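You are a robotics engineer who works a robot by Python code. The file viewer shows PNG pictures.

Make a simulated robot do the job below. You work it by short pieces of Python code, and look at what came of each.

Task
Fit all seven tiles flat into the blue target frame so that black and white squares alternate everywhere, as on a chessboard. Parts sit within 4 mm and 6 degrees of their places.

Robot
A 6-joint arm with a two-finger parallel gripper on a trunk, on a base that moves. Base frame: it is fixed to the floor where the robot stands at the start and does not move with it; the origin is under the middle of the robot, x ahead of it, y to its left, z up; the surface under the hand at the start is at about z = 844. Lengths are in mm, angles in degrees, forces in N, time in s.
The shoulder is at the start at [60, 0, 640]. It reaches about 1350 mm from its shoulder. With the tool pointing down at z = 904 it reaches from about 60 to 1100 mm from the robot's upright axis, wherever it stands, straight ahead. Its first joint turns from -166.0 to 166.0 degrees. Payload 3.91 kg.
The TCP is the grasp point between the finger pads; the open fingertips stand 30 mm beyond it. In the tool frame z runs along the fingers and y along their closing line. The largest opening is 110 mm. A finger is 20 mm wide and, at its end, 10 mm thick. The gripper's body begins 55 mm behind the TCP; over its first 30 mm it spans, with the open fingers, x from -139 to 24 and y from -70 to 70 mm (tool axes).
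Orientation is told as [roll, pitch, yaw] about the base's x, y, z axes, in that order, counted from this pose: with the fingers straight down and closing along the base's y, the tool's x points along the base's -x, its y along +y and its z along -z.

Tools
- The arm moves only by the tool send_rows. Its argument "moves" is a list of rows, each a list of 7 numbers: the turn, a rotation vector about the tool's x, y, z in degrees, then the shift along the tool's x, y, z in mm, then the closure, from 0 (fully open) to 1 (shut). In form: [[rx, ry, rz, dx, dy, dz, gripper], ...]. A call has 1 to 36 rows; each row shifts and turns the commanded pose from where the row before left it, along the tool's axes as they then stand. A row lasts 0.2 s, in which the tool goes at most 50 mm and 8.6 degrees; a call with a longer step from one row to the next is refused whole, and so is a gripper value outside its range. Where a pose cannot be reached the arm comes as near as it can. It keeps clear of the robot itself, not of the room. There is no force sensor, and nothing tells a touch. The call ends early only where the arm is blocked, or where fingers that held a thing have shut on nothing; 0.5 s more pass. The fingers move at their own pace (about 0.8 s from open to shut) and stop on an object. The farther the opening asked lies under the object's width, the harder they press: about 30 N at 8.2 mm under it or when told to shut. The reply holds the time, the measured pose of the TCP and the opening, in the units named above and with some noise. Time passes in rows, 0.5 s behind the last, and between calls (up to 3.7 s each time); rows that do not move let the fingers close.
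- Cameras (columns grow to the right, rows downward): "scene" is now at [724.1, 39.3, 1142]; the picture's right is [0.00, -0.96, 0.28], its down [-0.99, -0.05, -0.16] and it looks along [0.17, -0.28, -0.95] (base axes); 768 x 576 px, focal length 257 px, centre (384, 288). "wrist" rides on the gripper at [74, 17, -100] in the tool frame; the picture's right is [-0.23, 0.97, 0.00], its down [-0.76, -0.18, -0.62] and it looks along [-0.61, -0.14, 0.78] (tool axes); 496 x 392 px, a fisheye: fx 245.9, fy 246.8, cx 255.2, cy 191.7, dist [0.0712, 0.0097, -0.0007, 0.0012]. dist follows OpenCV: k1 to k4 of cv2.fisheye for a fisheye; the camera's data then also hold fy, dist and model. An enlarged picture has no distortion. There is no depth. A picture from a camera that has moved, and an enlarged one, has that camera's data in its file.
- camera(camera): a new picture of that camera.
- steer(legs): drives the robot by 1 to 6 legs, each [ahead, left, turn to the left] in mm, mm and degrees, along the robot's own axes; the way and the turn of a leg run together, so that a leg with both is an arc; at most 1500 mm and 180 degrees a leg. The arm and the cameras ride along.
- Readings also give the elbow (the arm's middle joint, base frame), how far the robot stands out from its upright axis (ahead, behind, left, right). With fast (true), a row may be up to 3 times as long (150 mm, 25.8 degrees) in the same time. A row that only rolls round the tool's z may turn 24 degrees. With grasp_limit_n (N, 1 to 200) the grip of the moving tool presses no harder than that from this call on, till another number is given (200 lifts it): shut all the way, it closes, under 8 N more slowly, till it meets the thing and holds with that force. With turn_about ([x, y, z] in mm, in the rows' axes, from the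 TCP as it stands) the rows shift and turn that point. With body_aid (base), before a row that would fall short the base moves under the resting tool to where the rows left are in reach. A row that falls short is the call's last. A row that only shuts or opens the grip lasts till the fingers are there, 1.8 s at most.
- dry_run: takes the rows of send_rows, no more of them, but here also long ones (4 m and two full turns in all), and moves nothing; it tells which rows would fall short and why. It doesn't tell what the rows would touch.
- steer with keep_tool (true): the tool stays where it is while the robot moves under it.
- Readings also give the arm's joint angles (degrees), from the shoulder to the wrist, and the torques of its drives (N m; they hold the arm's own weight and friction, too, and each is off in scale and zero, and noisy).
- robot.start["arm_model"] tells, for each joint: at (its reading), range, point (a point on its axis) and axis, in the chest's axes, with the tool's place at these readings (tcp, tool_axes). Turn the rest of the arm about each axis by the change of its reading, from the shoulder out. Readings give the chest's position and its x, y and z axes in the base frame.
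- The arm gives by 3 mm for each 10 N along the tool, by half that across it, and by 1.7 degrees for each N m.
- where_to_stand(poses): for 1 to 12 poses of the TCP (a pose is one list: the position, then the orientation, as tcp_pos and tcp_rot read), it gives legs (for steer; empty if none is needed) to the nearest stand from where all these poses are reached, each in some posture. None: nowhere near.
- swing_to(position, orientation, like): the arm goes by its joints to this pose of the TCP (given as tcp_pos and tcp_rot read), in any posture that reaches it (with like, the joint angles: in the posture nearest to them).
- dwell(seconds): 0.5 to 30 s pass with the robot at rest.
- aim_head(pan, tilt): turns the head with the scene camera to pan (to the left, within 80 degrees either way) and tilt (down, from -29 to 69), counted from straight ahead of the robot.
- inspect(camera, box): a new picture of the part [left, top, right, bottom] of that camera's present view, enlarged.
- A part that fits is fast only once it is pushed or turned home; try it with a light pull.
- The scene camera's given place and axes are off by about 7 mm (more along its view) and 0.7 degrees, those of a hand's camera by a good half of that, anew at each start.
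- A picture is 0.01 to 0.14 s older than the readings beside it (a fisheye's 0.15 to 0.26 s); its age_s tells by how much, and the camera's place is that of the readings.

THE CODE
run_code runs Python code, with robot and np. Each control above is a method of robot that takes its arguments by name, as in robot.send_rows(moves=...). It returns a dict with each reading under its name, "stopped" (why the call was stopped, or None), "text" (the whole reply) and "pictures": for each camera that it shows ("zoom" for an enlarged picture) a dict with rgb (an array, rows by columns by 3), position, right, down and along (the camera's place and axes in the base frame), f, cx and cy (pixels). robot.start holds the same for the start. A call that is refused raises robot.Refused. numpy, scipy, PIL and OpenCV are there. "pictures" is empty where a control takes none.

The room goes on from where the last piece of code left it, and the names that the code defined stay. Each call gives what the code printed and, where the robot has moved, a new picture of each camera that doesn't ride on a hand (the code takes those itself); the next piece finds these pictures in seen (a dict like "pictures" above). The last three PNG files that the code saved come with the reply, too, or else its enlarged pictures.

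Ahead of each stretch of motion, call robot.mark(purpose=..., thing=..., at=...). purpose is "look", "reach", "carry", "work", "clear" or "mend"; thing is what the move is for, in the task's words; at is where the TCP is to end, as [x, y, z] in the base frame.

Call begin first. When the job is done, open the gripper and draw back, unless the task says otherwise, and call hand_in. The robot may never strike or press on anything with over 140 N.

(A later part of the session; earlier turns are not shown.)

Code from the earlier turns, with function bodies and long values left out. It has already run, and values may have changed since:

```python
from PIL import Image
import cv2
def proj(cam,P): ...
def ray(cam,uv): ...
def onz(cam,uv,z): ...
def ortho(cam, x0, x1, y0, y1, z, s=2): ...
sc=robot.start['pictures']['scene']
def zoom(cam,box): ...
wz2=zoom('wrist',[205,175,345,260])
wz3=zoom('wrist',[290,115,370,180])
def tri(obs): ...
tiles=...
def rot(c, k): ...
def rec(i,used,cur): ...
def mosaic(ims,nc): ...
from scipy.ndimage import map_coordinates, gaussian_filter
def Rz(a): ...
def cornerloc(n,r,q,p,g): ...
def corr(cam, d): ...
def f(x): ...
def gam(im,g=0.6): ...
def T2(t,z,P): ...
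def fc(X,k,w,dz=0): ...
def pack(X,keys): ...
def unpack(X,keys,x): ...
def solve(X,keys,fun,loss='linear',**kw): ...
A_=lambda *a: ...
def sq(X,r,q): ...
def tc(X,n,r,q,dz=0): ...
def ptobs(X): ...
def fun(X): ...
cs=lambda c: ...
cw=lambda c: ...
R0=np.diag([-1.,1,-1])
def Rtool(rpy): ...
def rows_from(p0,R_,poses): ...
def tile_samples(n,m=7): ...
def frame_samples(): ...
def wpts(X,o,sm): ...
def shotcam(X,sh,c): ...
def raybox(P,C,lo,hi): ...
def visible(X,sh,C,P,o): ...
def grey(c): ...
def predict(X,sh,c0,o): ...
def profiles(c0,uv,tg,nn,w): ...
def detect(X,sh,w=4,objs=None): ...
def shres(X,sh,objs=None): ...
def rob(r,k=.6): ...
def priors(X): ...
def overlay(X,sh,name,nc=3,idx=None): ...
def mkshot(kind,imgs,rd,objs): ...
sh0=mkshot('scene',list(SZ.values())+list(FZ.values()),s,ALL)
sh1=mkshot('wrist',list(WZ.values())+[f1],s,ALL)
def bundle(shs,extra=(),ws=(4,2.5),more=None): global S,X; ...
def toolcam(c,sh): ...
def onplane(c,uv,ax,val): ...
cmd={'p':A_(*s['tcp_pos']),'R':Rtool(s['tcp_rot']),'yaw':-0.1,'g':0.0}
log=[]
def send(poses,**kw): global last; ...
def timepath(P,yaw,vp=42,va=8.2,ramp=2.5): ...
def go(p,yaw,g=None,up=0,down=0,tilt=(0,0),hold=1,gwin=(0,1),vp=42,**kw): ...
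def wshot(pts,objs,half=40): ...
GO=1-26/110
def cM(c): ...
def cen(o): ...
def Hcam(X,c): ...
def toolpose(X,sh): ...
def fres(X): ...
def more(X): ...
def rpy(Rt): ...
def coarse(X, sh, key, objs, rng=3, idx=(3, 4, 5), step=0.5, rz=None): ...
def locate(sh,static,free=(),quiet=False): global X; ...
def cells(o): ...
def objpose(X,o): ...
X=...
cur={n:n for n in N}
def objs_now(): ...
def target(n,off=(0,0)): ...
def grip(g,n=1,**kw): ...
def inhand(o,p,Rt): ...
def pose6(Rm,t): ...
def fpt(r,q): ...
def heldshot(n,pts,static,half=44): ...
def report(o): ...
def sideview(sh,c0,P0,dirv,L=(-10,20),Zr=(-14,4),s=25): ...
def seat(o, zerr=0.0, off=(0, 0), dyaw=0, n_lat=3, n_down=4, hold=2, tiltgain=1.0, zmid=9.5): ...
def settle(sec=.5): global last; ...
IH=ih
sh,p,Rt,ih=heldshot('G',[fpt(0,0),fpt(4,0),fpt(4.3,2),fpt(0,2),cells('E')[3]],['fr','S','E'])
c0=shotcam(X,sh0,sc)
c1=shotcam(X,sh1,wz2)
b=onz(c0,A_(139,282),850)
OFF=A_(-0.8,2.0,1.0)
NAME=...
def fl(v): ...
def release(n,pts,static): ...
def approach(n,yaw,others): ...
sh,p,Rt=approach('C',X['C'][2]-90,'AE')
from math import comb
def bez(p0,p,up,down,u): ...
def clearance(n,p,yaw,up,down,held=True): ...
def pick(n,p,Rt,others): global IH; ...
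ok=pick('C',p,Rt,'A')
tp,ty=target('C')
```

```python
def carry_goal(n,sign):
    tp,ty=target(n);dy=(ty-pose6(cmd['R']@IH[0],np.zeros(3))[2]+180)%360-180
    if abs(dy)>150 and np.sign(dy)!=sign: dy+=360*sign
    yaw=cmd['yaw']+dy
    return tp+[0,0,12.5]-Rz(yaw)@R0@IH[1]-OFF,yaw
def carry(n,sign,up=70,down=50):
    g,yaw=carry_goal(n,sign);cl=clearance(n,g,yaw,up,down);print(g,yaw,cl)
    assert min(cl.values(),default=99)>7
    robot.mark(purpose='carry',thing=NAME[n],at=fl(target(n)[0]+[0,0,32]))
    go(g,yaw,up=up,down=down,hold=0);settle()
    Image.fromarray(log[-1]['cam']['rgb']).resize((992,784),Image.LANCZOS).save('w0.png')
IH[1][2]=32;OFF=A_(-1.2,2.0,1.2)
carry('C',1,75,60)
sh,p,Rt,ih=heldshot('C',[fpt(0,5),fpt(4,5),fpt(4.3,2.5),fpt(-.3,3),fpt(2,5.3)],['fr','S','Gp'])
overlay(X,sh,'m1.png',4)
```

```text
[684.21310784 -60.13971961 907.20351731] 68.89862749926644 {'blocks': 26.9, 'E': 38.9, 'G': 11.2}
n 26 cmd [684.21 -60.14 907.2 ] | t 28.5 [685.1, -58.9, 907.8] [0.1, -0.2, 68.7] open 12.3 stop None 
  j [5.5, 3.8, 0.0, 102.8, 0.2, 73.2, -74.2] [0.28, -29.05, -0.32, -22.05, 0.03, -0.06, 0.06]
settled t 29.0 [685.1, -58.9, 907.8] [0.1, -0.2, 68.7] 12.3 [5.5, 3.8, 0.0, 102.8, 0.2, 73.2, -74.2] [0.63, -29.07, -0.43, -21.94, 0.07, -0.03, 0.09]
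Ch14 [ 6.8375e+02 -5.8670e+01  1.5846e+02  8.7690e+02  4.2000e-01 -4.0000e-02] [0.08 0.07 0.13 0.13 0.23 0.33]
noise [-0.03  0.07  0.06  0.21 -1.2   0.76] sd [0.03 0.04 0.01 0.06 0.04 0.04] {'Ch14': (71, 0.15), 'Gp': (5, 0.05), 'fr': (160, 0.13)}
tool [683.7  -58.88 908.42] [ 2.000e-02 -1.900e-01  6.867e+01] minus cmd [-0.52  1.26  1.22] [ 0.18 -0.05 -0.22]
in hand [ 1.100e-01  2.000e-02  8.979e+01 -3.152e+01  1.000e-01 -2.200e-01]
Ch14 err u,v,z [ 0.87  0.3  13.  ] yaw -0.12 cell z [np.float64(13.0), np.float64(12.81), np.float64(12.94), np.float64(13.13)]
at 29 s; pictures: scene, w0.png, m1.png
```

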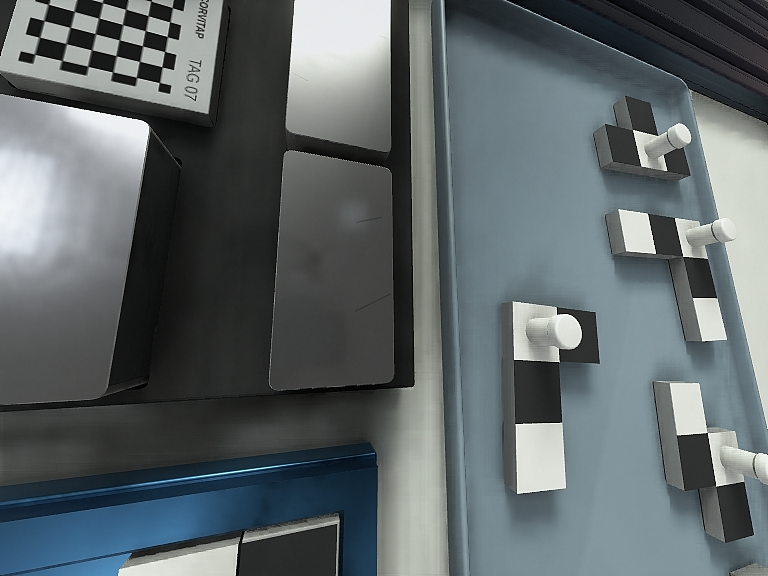

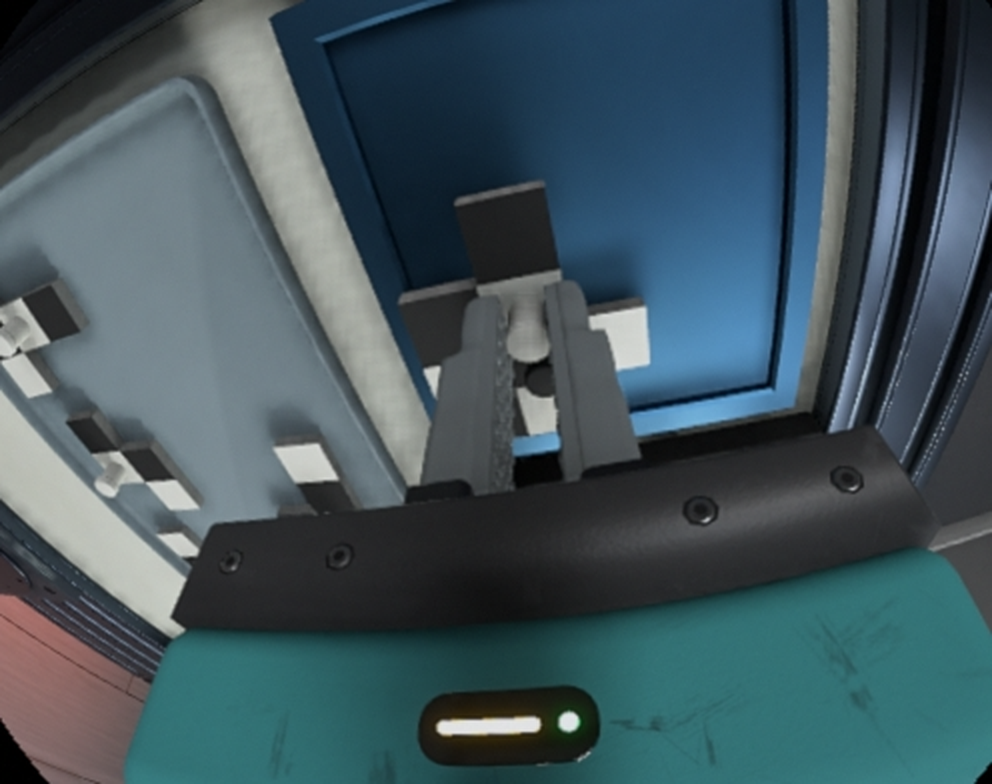

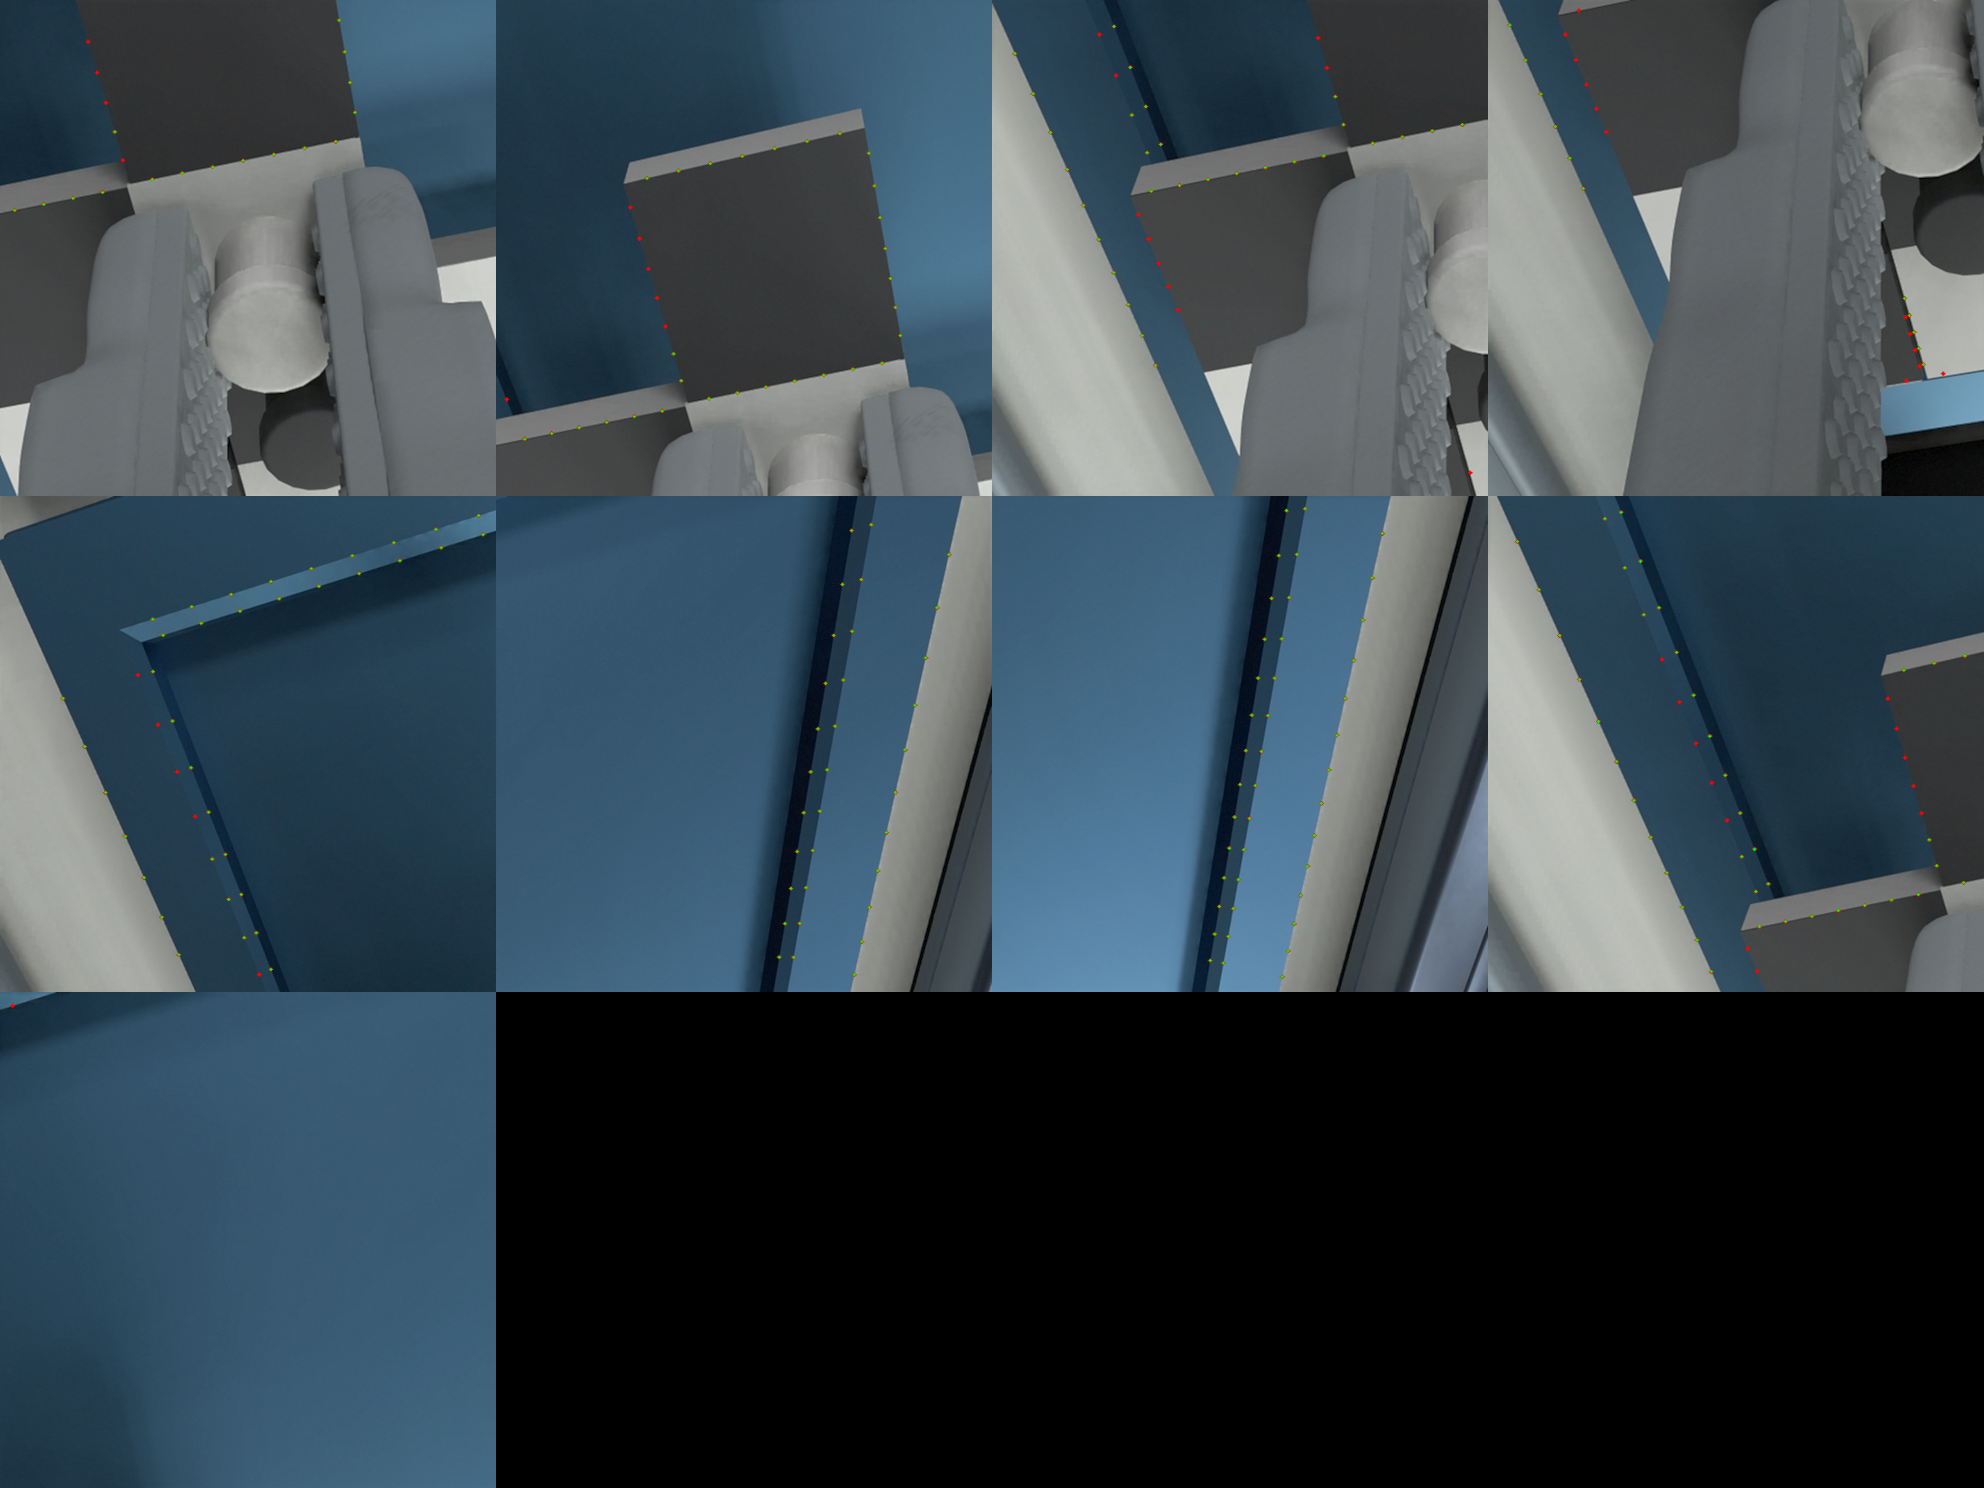

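```python
def grey(c):
    if 'gr' not in c: c['gr']=gaussian_filter(c['rgb'].astype(np.float32)@np.float32([.1,.2,.7]),.8)
    return c['gr']
IH=ih
seat(cur['C'],0.1,off=(0,-.15),n_lat=2,n_down=5,hold=0,tiltgain=.5);settle()
PT=[fpt(0,5),fpt(4,5),fpt(4.3,2.5),fpt(4,0),fpt(2,1)]
sh,p,Rt,ih=heldshot('C',PT,['fr','S'])
overlay(X,sh,'m1.png',3,[0,1,2,3,7,8])
```

```text
n 7 cmd [683.25 -60.12 894.31] | t 30.4 [681.4, -58.9, 901.7] [-0.5, 0.0, 69.2] open 12.4 stop None 
  j [5.3, 3.7, 0.0, 103.9, -0.2, 71.7, -74.4] [-0.62, -19.19, -0.26, -13.31, 0.41, -0.01, 0.01]
settled t 30.9 [681.5, -58.9, 901.7] [-0.7, 0.0, 69.3] 12.4 [5.3, 3.7, 0.0, 103.8, -0.2, 71.7, -74.4] [-0.84, -18.65, -0.21, -13.85, 0.35, -0.05, 0.04]
Ch15 [682.75 -57.82 158.52 869.71   3.96  -3.58] [0.06 0.09 0.08 0.17 0.41 0.35]
noise [-0.07 -0.07  0.07  0.24 -0.69 -0.55] sd [0.02 0.05 0.01 0.06 0.03 0.04] {'Ch15': (46, 0.1), 'fr': (168, 0.13)}
tool [681.73 -58.67 901.  ] [-7.100e-01  2.000e-02  6.913e+01] minus cmd [-1.52  1.45  6.7 ] [-0.06 -0.67  0.12]
in hand [  1.17  -0.26  89.36 -31.3   -1.23  -4.99]
Ch15 err u,v,z [-0.36  0.72  5.8 ] yaw -0.06 cell z [np.float64(5.8), np.float64(3.54), np.float64(6.66), np.float64(8.92)]
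at 31 s; pictures: scene, m1.png
```

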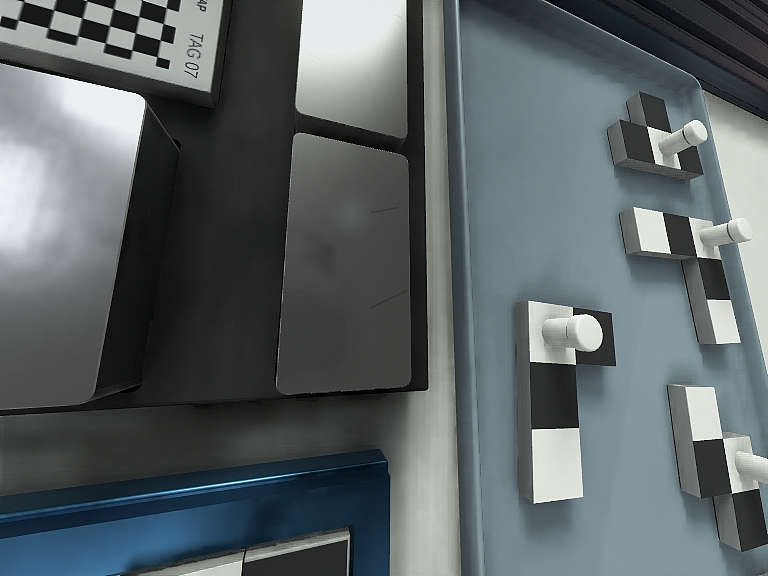

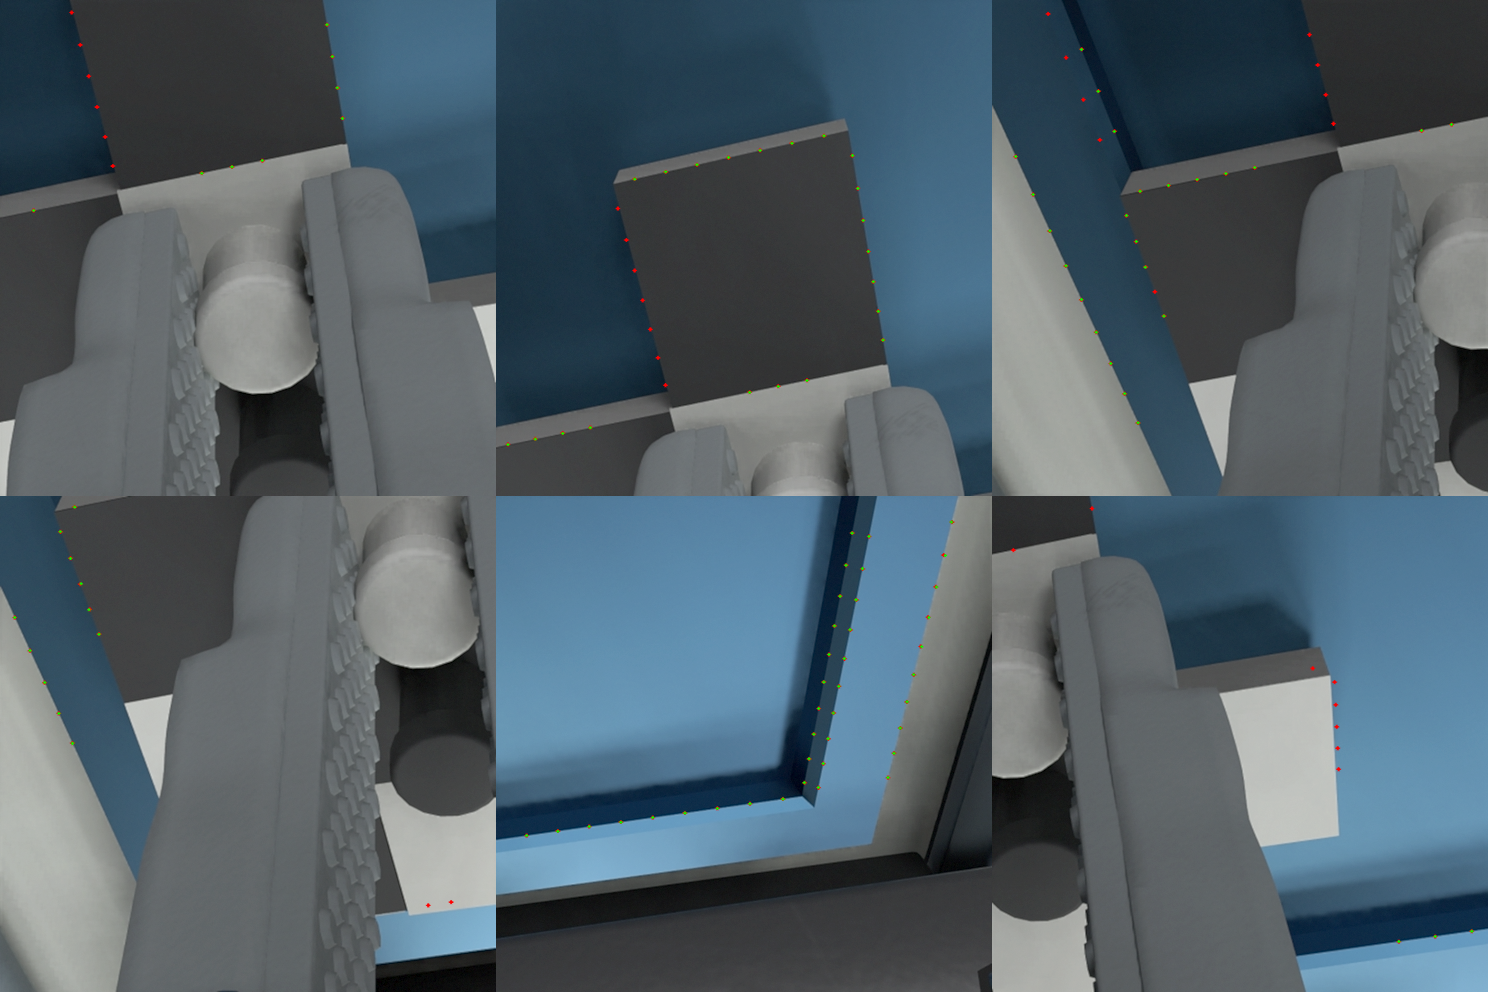

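```python
sh15=sh
zs_=[zoom('scene',[90,440,400,575])]
c=shotcam(X,sh,log[-1]['cam'])
ex=[]
for P in (fpt(.7,0.2),fpt(2,1),fpt(-.3,1.2)):
    u,v=proj(c,P);ex.append(zoom('wrist',[u-28,v-28,u+28,v+28]))
def drawobj(im,c,o,col,k=1):
    Rm,t=objpose(X,o);p=X['p'][0];g=X['g'][0];cs_=tiles[o[0]][0] if o!='S' else [(0,0)]
    for q in cs_:
        for d in [(1,0),(-1,0),(0,1),(0,-1)]:
            if (q[0]+d[0],q[1]+d[1]) in cs_: continue
            nr=A_(-d[0],-d[1],0);tg=A_(-nr[1],nr[0],0);m=A_(-q[0],-q[1],0)*p+nr*(p/2-g)
            a,b=(proj(c,np.array([m+tg*p/2,m-tg*p/2])@Rm.T+t)*k-.5)*8
            cv2.line(im,tuple(int(v) for v in a),tuple(int(v) for v in b),col,1,cv2.LINE_AA,3)
ims=[]
for e in ex:
    im=cv2.resize(gam(e['rgb'],.6),None,fx=1.4,fy=1.4,interpolation=cv2.INTER_CUBIC);c=shotcam(X,sh,e)
    drawobj(im,c,'Gp',(255,0,0),1.4);drawobj(im,c,'S',(255,255,0),1.4);drawobj(im,c,cur['C'],(0,255,0),1.4);ims.append(im)
Image.fromarray(mosaic(ims,3)).save('m1.png');Image.fromarray(gam(zs_[0]['rgb'])).save('m2.png')
```

```text
at 31 s; pictures: m2.png
```

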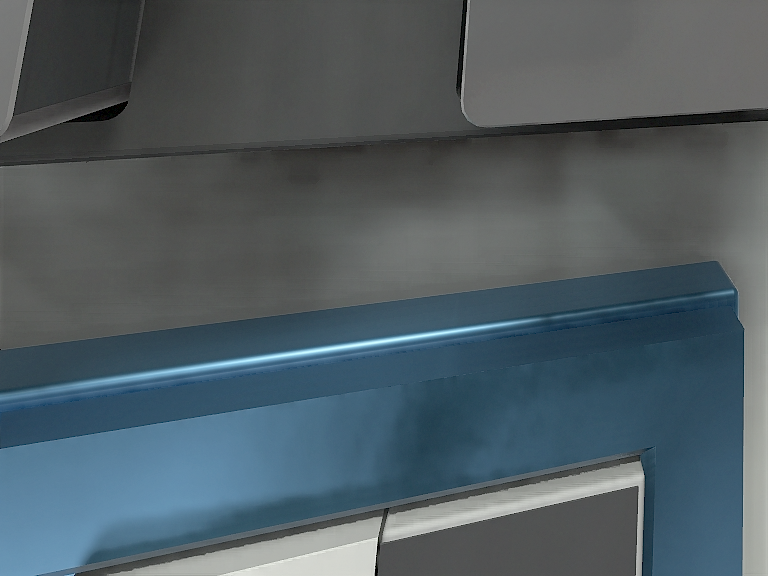

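View /workdir/runs/start0/m1.png

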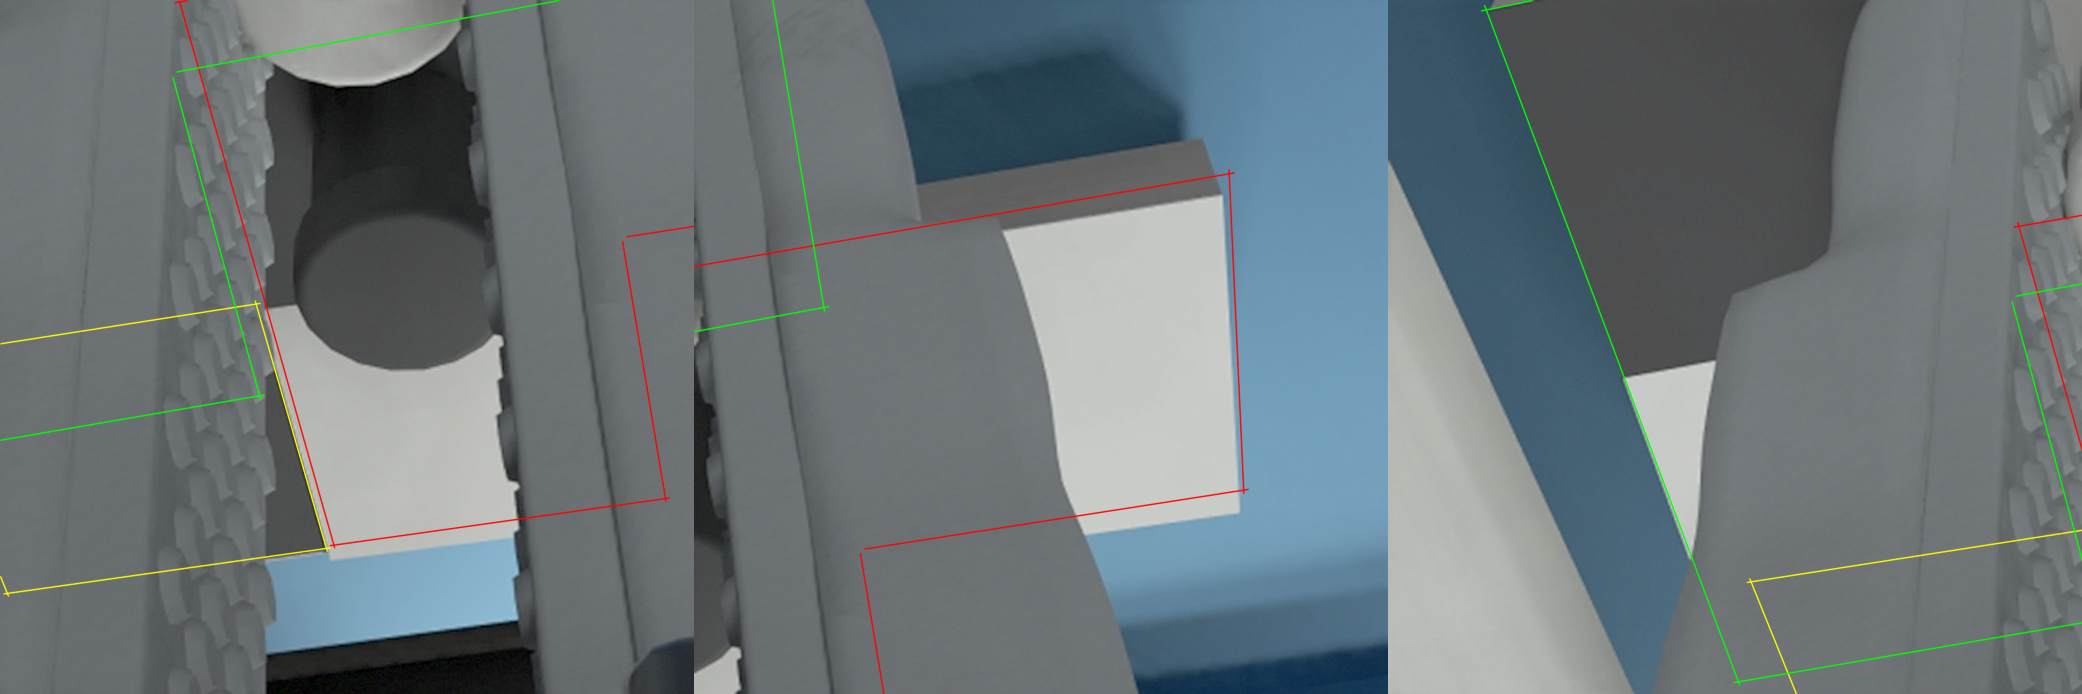

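```python
c1=shotcam(X,sh1,wz3);print('middle block',tri([(c0,(206,346)),(c1,(121,237))]),tri([(c0,(222,314)),(c1,(93,341))]))
IH=ih
robot.mark(purpose='mend',thing='Z tile',at=fl(target('C')[0]+[0,0,32]))
def shift(d,n=2):
    return send([(cmd['p']+A_(*d)*(i+1)/n,cmd['R'],cmd['g']) for i in range(n)])
shift([-.4,-1.2,13.5],3);settle()
PT=[fpt(0,5),fpt(4,5),fpt(4.3,2.5),fpt(4,0),fpt(2,1),fpt(1,0)]
sh,p,Rt,ih=heldshot('C',PT,['fr','S'])
overlay(X,sh,'m1.png',3,[0,1,2,3,7,8])
```

```text
middle block (array([703. , 121.4, 873.5]), array([0.5, 0.5])) (array([731.3, 110.6, 877.3]), array([0.5, 0.5]))
n 3 cmd [682.85 -61.32 907.81] | t 32.0 [682.2, -60.5, 908.2] [-0.1, 0.2, 69.2] open 12.3 stop None 
  j [5.4, 3.6, 0.0, 103.1, -0.3, 73.1, -74.5] [0.71, -29.18, -0.45, -22.56, 0.14, 0.03, 0.0]
settled t 32.5 [682.1, -60.5, 908.2] [-0.1, 0.2, 69.2] 12.3 [5.4, 3.6, 0.0, 103.1, -0.3, 73.1, -74.5] [0.24, -29.11, -0.16, -21.74, 0.03, -0.05, 0.05]
Ch16 [682.45 -59.   158.44 876.64   4.88  -3.69] [0.03 0.03 0.05 0.11 0.28 0.14]
noise [ 0.05 -0.01  0.06  0.56  0.31 -0.29] sd [0.02 0.05 0.01 0.06 0.03 0.04] {'Ch16': (59, 0.07), 'fr': (187, 0.11)}
tool [681.63 -60.   908.24] [-0.26  0.33 69.13] minus cmd [-1.22  1.32  0.43] [-0.19 -0.14  0.11]
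in hand [  1.41  -0.27  89.3  -31.59  -1.46  -6.2 ]
Ch16 err u,v,z [-0.21 -0.48 12.74] yaw -0.14 cell z [np.float64(12.74), np.float64(10.07), np.float64(13.48), np.float64(16.15)]
at 32 s; pictures: scene, m1.png
```

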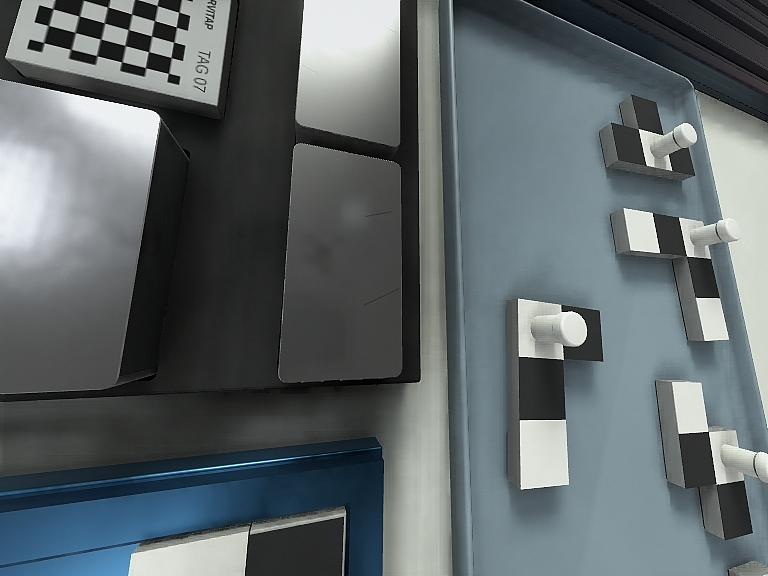

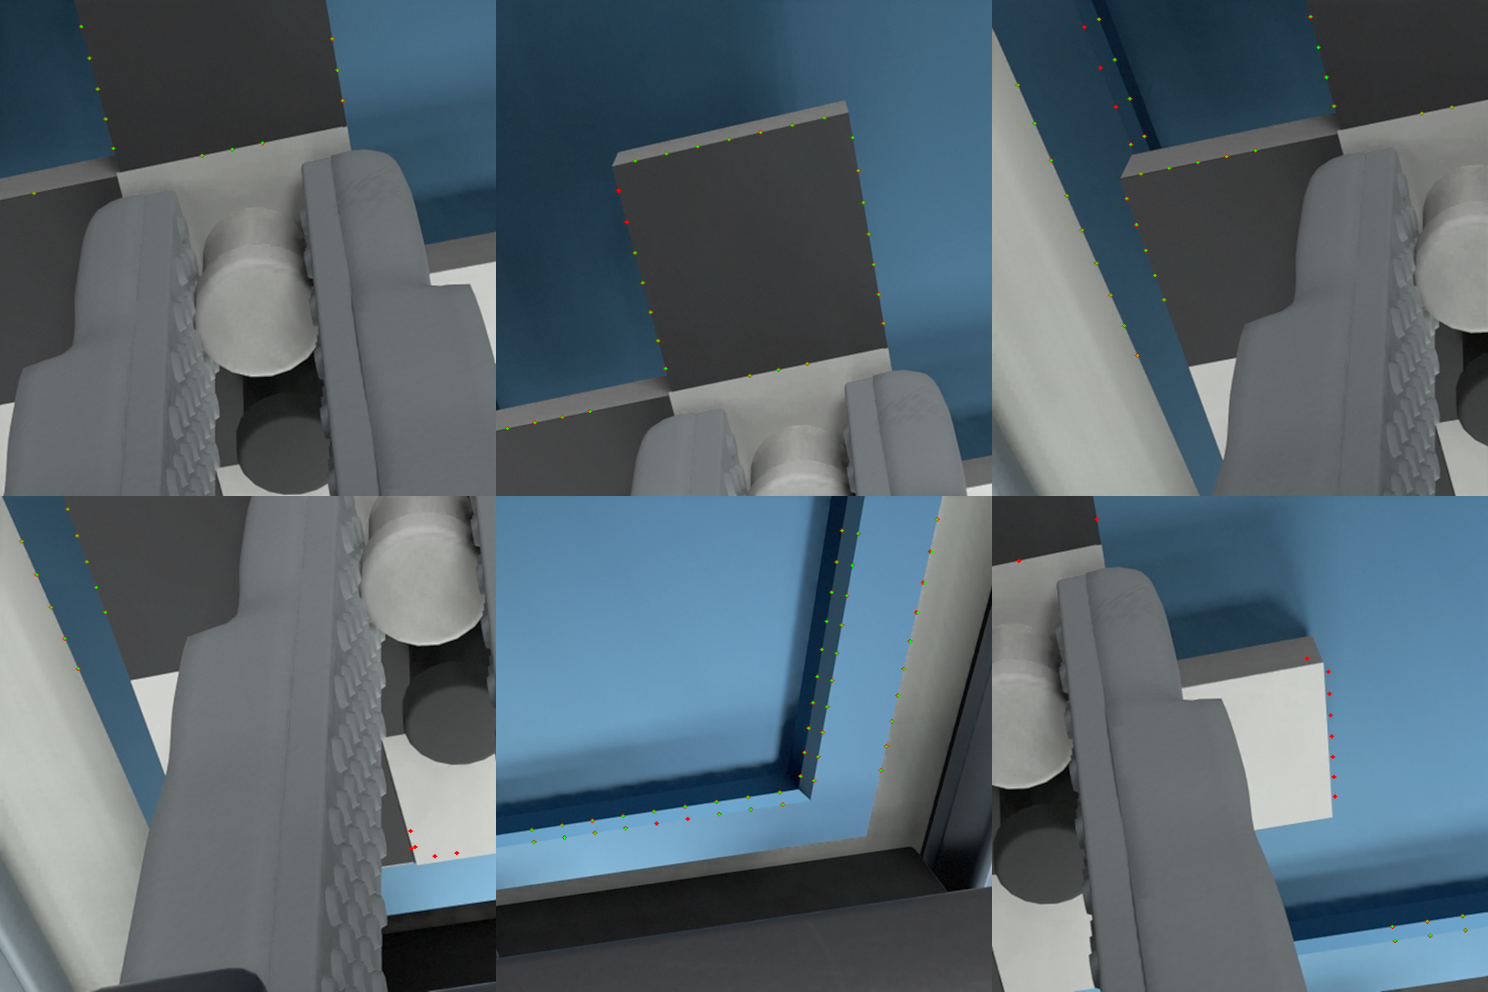

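```python
def visible(X,sh,C,P,o):
    v=np.ones(len(P),bool);p=X['p'][0]
    for q in sh['objs']:
        if q=='fr': continue
        Rm,t=objpose(X,q);Pl=(P-t)@Rm;Cl=(C-t)@Rm
        if q!='S':
            for h in np.linspace(0,16,10):
                tt=(h-Pl[:,2])/(Cl[2]-Pl[:,2]);Q=Pl+(Cl-Pl)*tt[:,None]
                v&=~((np.hypot(Q[:,0],Q[:,1])<8.5)&(tt>-1e-3))
        if q!=o:
            for c in (tiles[q[0]][0] if q!='S' else [(0,0)]):
                m=A_(-c[0]*p,-c[1]*p,0);e=p/2+.6
                v&=~(raybox(Pl,Cl,m+[-e,-e,-X['th'][0]],m+[e,e,0])&(Pl[:,2]<-1.2))
    Rt=sh['R'];Pl=(P-sh['pos'])@Rt;Cl=(C-sh['pos'])@Rt;h=sh['open']/2
    if sh['kind']=='wrist': Pl=Pl-Cl+X['H'][3:];Cl=X['H'][3:]
    for sg in (1,-1):
        for z0,z1,tk in [(-60,30.7,11.5),(-60,10,17)]:
            ys=sorted([sg*(h-.7),sg*(h+tk)]);v&=~raybox(Pl,Cl,A_(-11,ys[0],z0),A_(11,ys[1],z1))
    if sh['kind']=='wrist': v&=~raybox(Pl,Cl,A_(-141,-68,-90),A_(23,68,-55))
    return v
IH=ih
seat(cur['C'],10.5,off=(0,-1.5),n_lat=4,hold=0,zmid=10.5);settle()
sh,p,Rt,ih=heldshot('C',PT,['fr','S'])
X['Gp']=X['Gp'].copy();locate(sh,['fr','S'],['Gp']);report('Gp')
overlay(X,sh,'m1.png',3,[0,1,2,9,7,8])
```

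```text
n 4 cmd [684.71 -59.65 905.53] | t 33.6 [683.4, -57.4, 905.4] [1.6, 6.0, 69.3] open 12.3 stop None 
  j [3.6, 5.0, 0.0, 101.9, -5.4, 76.3, -71.3] [0.43, -30.26, -0.24, -22.29, -0.06, 0.0, 0.04]
settled t 34.1 [683.4, -57.3, 905.5] [1.6, 6.0, 69.3] 12.3 [3.5, 5.0, 0.0, 101.9, -5.4, 76.3, -71.3] [0.34, -30.53, -0.45, -22.15, -0.05, -0.06, 0.03]
Ch17 [ 6.8278e+02 -5.8880e+01  1.5845e+02  8.7436e+02  1.4000e-01  1.9000e-01] [0.03 0.04 0.04 0.1  0.23 0.12]
noise [-0.04  0.08  0.06  0.77 -1.04  0.08] sd [0.02 0.03 0.01 0.04 0.03 0.03] {'Ch17': (73, 0.07), 'fr': (216, 0.12), 'S': (6, 1.04)}
tool [684.04 -57.28 905.91] [ 1.53  6.02 69.2 ] minus cmd [-0.67  2.37  0.39] [ 0.02 -0.13 -0.03]
in hand [  1.38  -0.23  89.34 -31.59  -1.29  -6.08]
Ch17 err u,v,z [ 0.05 -0.25 10.45] yaw -0.13 cell z [np.float64(10.45), np.float64(10.43), np.float64(10.35), np.float64(10.37)]
Gp [ 693.06  -33.77 -111.43] [0.03 0.03 0.05]
noise [-0.04  0.08  0.06  0.78 -1.05  0.07] sd [0.02 0.03 0.01 0.04 0.03 0.03] {'Ch17': (73, 0.08), 'Gp': (23, 0.17), 'fr': (216, 0.13), 'S': (6, 1.03)}
tool [684.05 -57.29 905.91] [ 1.53  6.02 69.2 ] minus cmd [-0.66  2.36  0.38] [ 0.02 -0.13 -0.03]
Gp err u,v,z [0.45 0.9  0.  ] yaw -0.01 cell z [np.float64(0.0), np.float64(0.0), np.float64(0.0)]
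at 34 s; pictures: scene, m1.png
```

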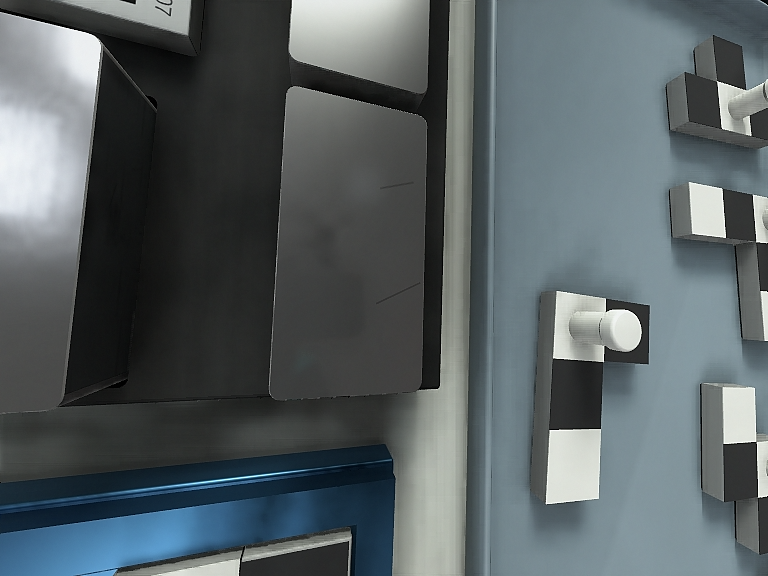

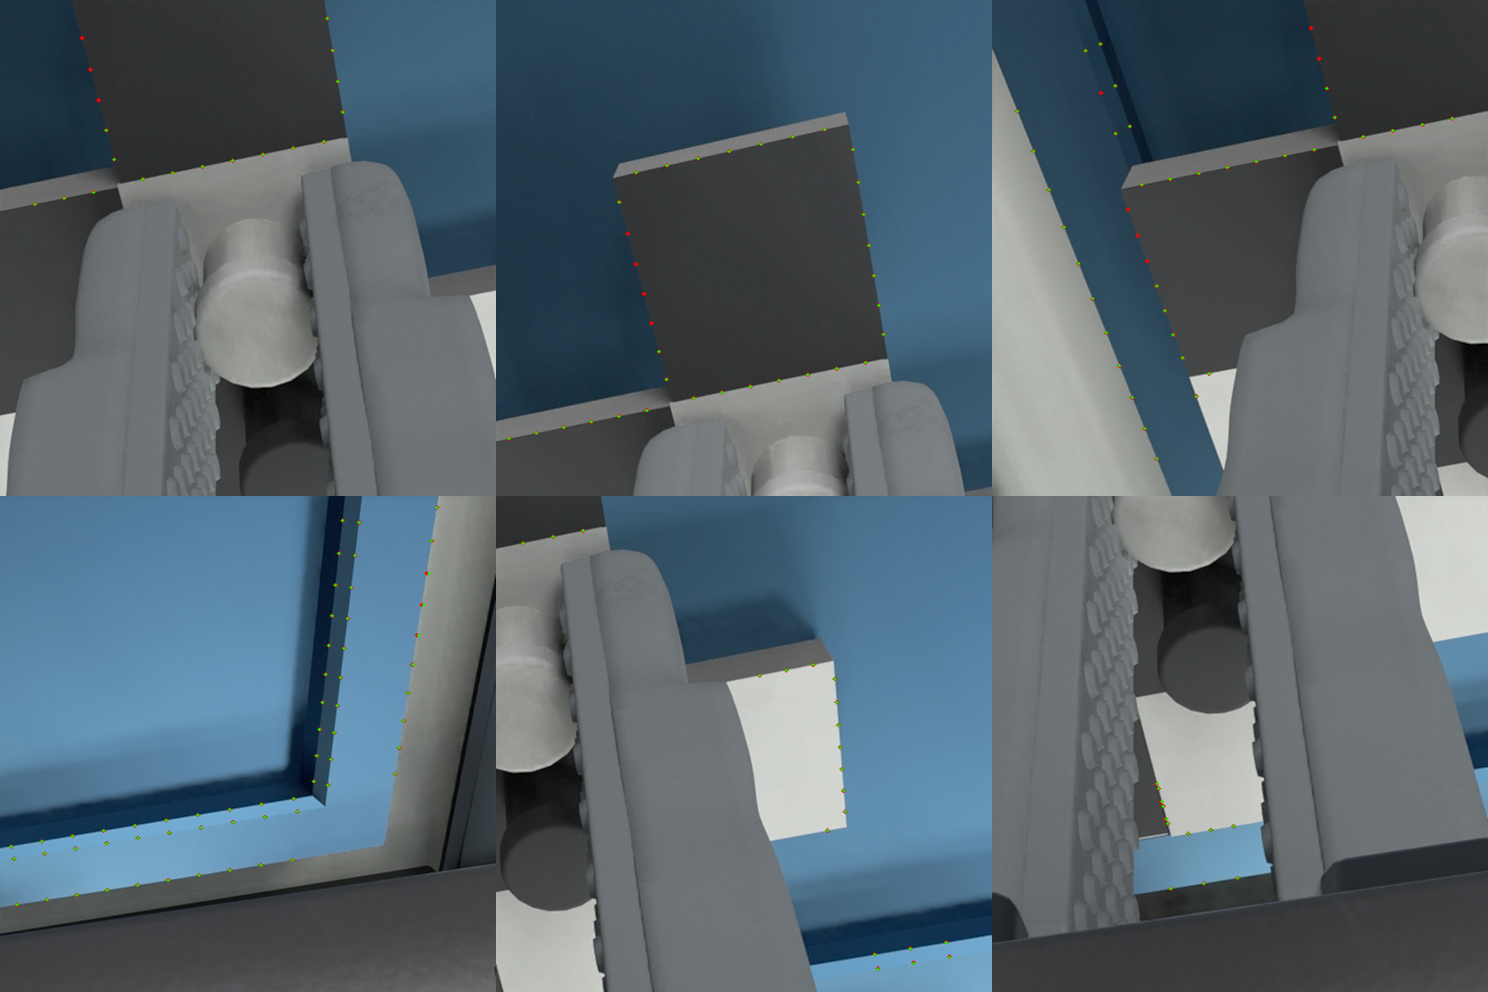

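```python
X['zp']=A_(864.1)
def sink(n,zerr,off=(0,0),rows=3,dyaw=0):
    o=cur[n];tp,ty=target(n,off);t=objpose(X,o)[1];d=tp+[0,0,zerr]-t;poses=[]
    for i in range(rows):
        a=(i+1)/rows;b=min(1,a*2)
        poses.append((cmd['p']+d*[b,b,a],Rz(dyaw*b)@cmd['R'],cmd['g']))
    send(poses);cmd['yaw']+=dyaw;settle()
IH=ih
sink('C',5.5,(.4,-.25))
sh,p,Rt,ih=heldshot('C',PT,['fr'])
overlay(X,sh,'m1.png',3,[0,1,2])
```

```text
n 3 cmd [685.03 -59.78 900.77] | t 35.1 [685.9, -57.0, 899.9] [1.6, 6.0, 69.3] open 12.3 stop None 
  j [3.5, 5.2, 0.0, 102.2, -5.4, 75.8, -71.2] [0.42, -29.97, -0.01, -21.86, -0.07, -0.02, 0.05]
settled t 35.6 [685.8, -57.0, 899.9] [1.6, 6.0, 69.3] 12.3 [3.5, 5.2, 0.0, 102.2, -5.4, 75.8, -71.2] [0.29, -30.44, -0.14, -21.88, -0.08, 0.09, 0.09]
Ch18 [ 6.8376e+02 -5.8900e+01  1.5835e+02  8.6941e+02 -3.9000e-01  8.0000e-02] [0.03 0.05 0.05 0.12 0.28 0.17]
noise [-0.1   0.04  0.02 -0.43 -0.93 -0.29] sd [0.02 0.04 0.01 0.04 0.03 0.03] {'Ch18': (58, 0.07), 'Gp': (28, 0.44), 'fr': (202, 0.18), 'S': (10, 1.27)}
tool [685.   -57.2  900.87] [ 1.48  6.04 69.19] minus cmd [-0.03  2.58  0.1 ] [-0.02 -0.17 -0.04]
in hand [  1.3   -0.26  89.23 -31.5   -1.54  -5.65]
Ch18 err u,v,z [0.97 0.09 5.31] yaw -0.23 cell z [np.float64(5.31), np.float64(5.49), np.float64(5.34), np.float64(5.17)]
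at 36 s; pictures: scene, m1.png
```

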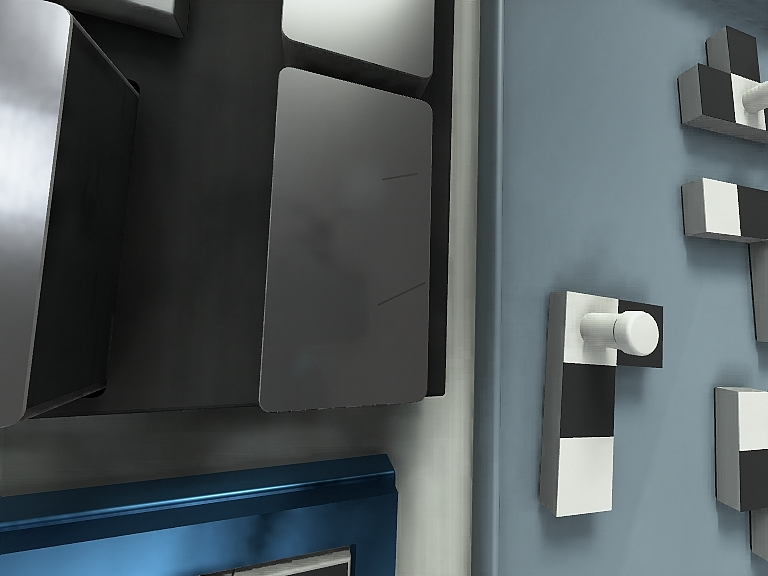

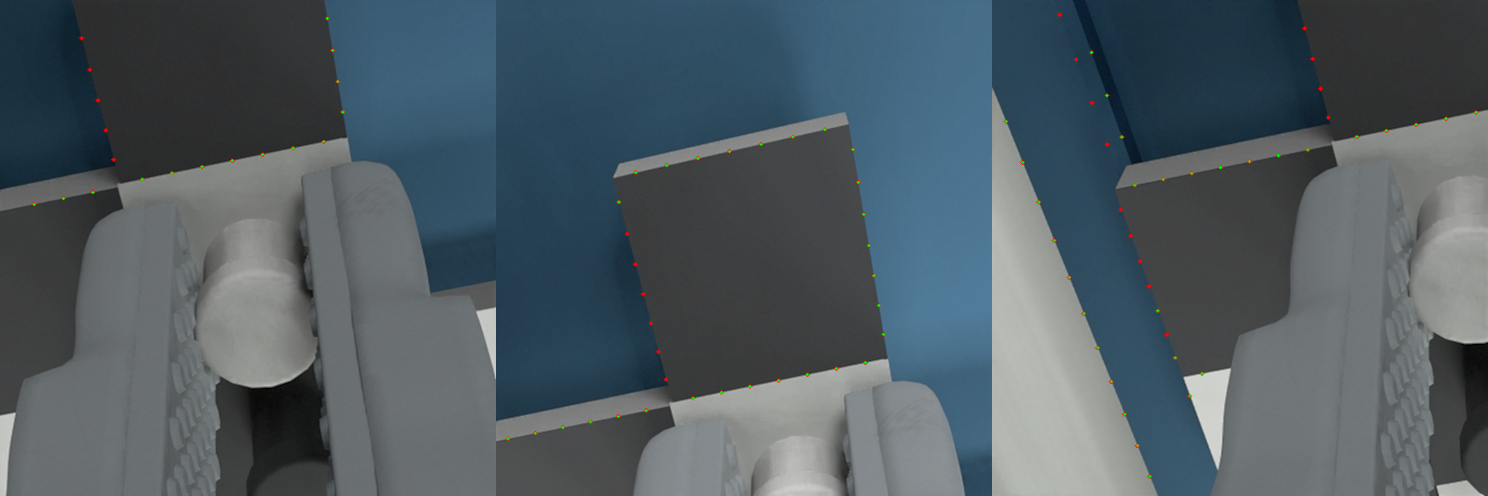

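```python
IH=ih
sink('C',0.0,(.35,.2))
sh,p,Rt,ih=heldshot('C',PT,['fr'])
overlay(X,sh,'m1.png',3,[0,1,2])
```

```text
n 3 cmd [684.49 -59.45 895.46] | t 36.4 [684.1, -56.5, 896.5] [1.6, 6.0, 69.3] open 12.3 stop None 
  j [3.6, 5.1, 0.0, 102.7, -5.4, 75.3, -71.2] [-0.12, -29.64, -0.41, -21.7, -0.02, -0.03, 0.08]
settled t 36.9 [684.2, -56.1, 896.1] [1.4, 5.9, 69.1] 12.3 [3.5, 5.1, 0.0, 102.8, -5.4, 75.2, -71.1] [0.21, -30.1, -0.07, -21.39, -0.01, 0.08, 0.08]
Ch19 [ 6.8248e+02 -5.9000e+01  1.5843e+02  8.6459e+02 -1.7900e+00  8.4000e-01] [0.04 0.07 0.05 0.13 0.35 0.19]
noise [-0.12  0.05  0.13 -0.29 -0.79  0.5 ] sd [0.02 0.05 0.01 0.05 0.03 0.04] {'Ch19': (55, 0.11), 'Gp': (27, 0.3), 'fr': (173, 0.13), 'S': (6, 1.13)}
tool [683.79 -57.02 895.61] [ 1.42  6.03 69.17] minus cmd [-0.7   2.43  0.15] [-0.03 -0.23 -0.06]
in hand [  0.95  -0.24  89.32 -31.09  -1.27  -4.06]
Ch19 err u,v,z [-0.19 -0.47  0.49] yaw -0.15 cell z [np.float64(0.49), np.float64(1.38), np.float64(0.44), np.float64(-0.46)]
at 37 s; pictures: scene, m1.png
```

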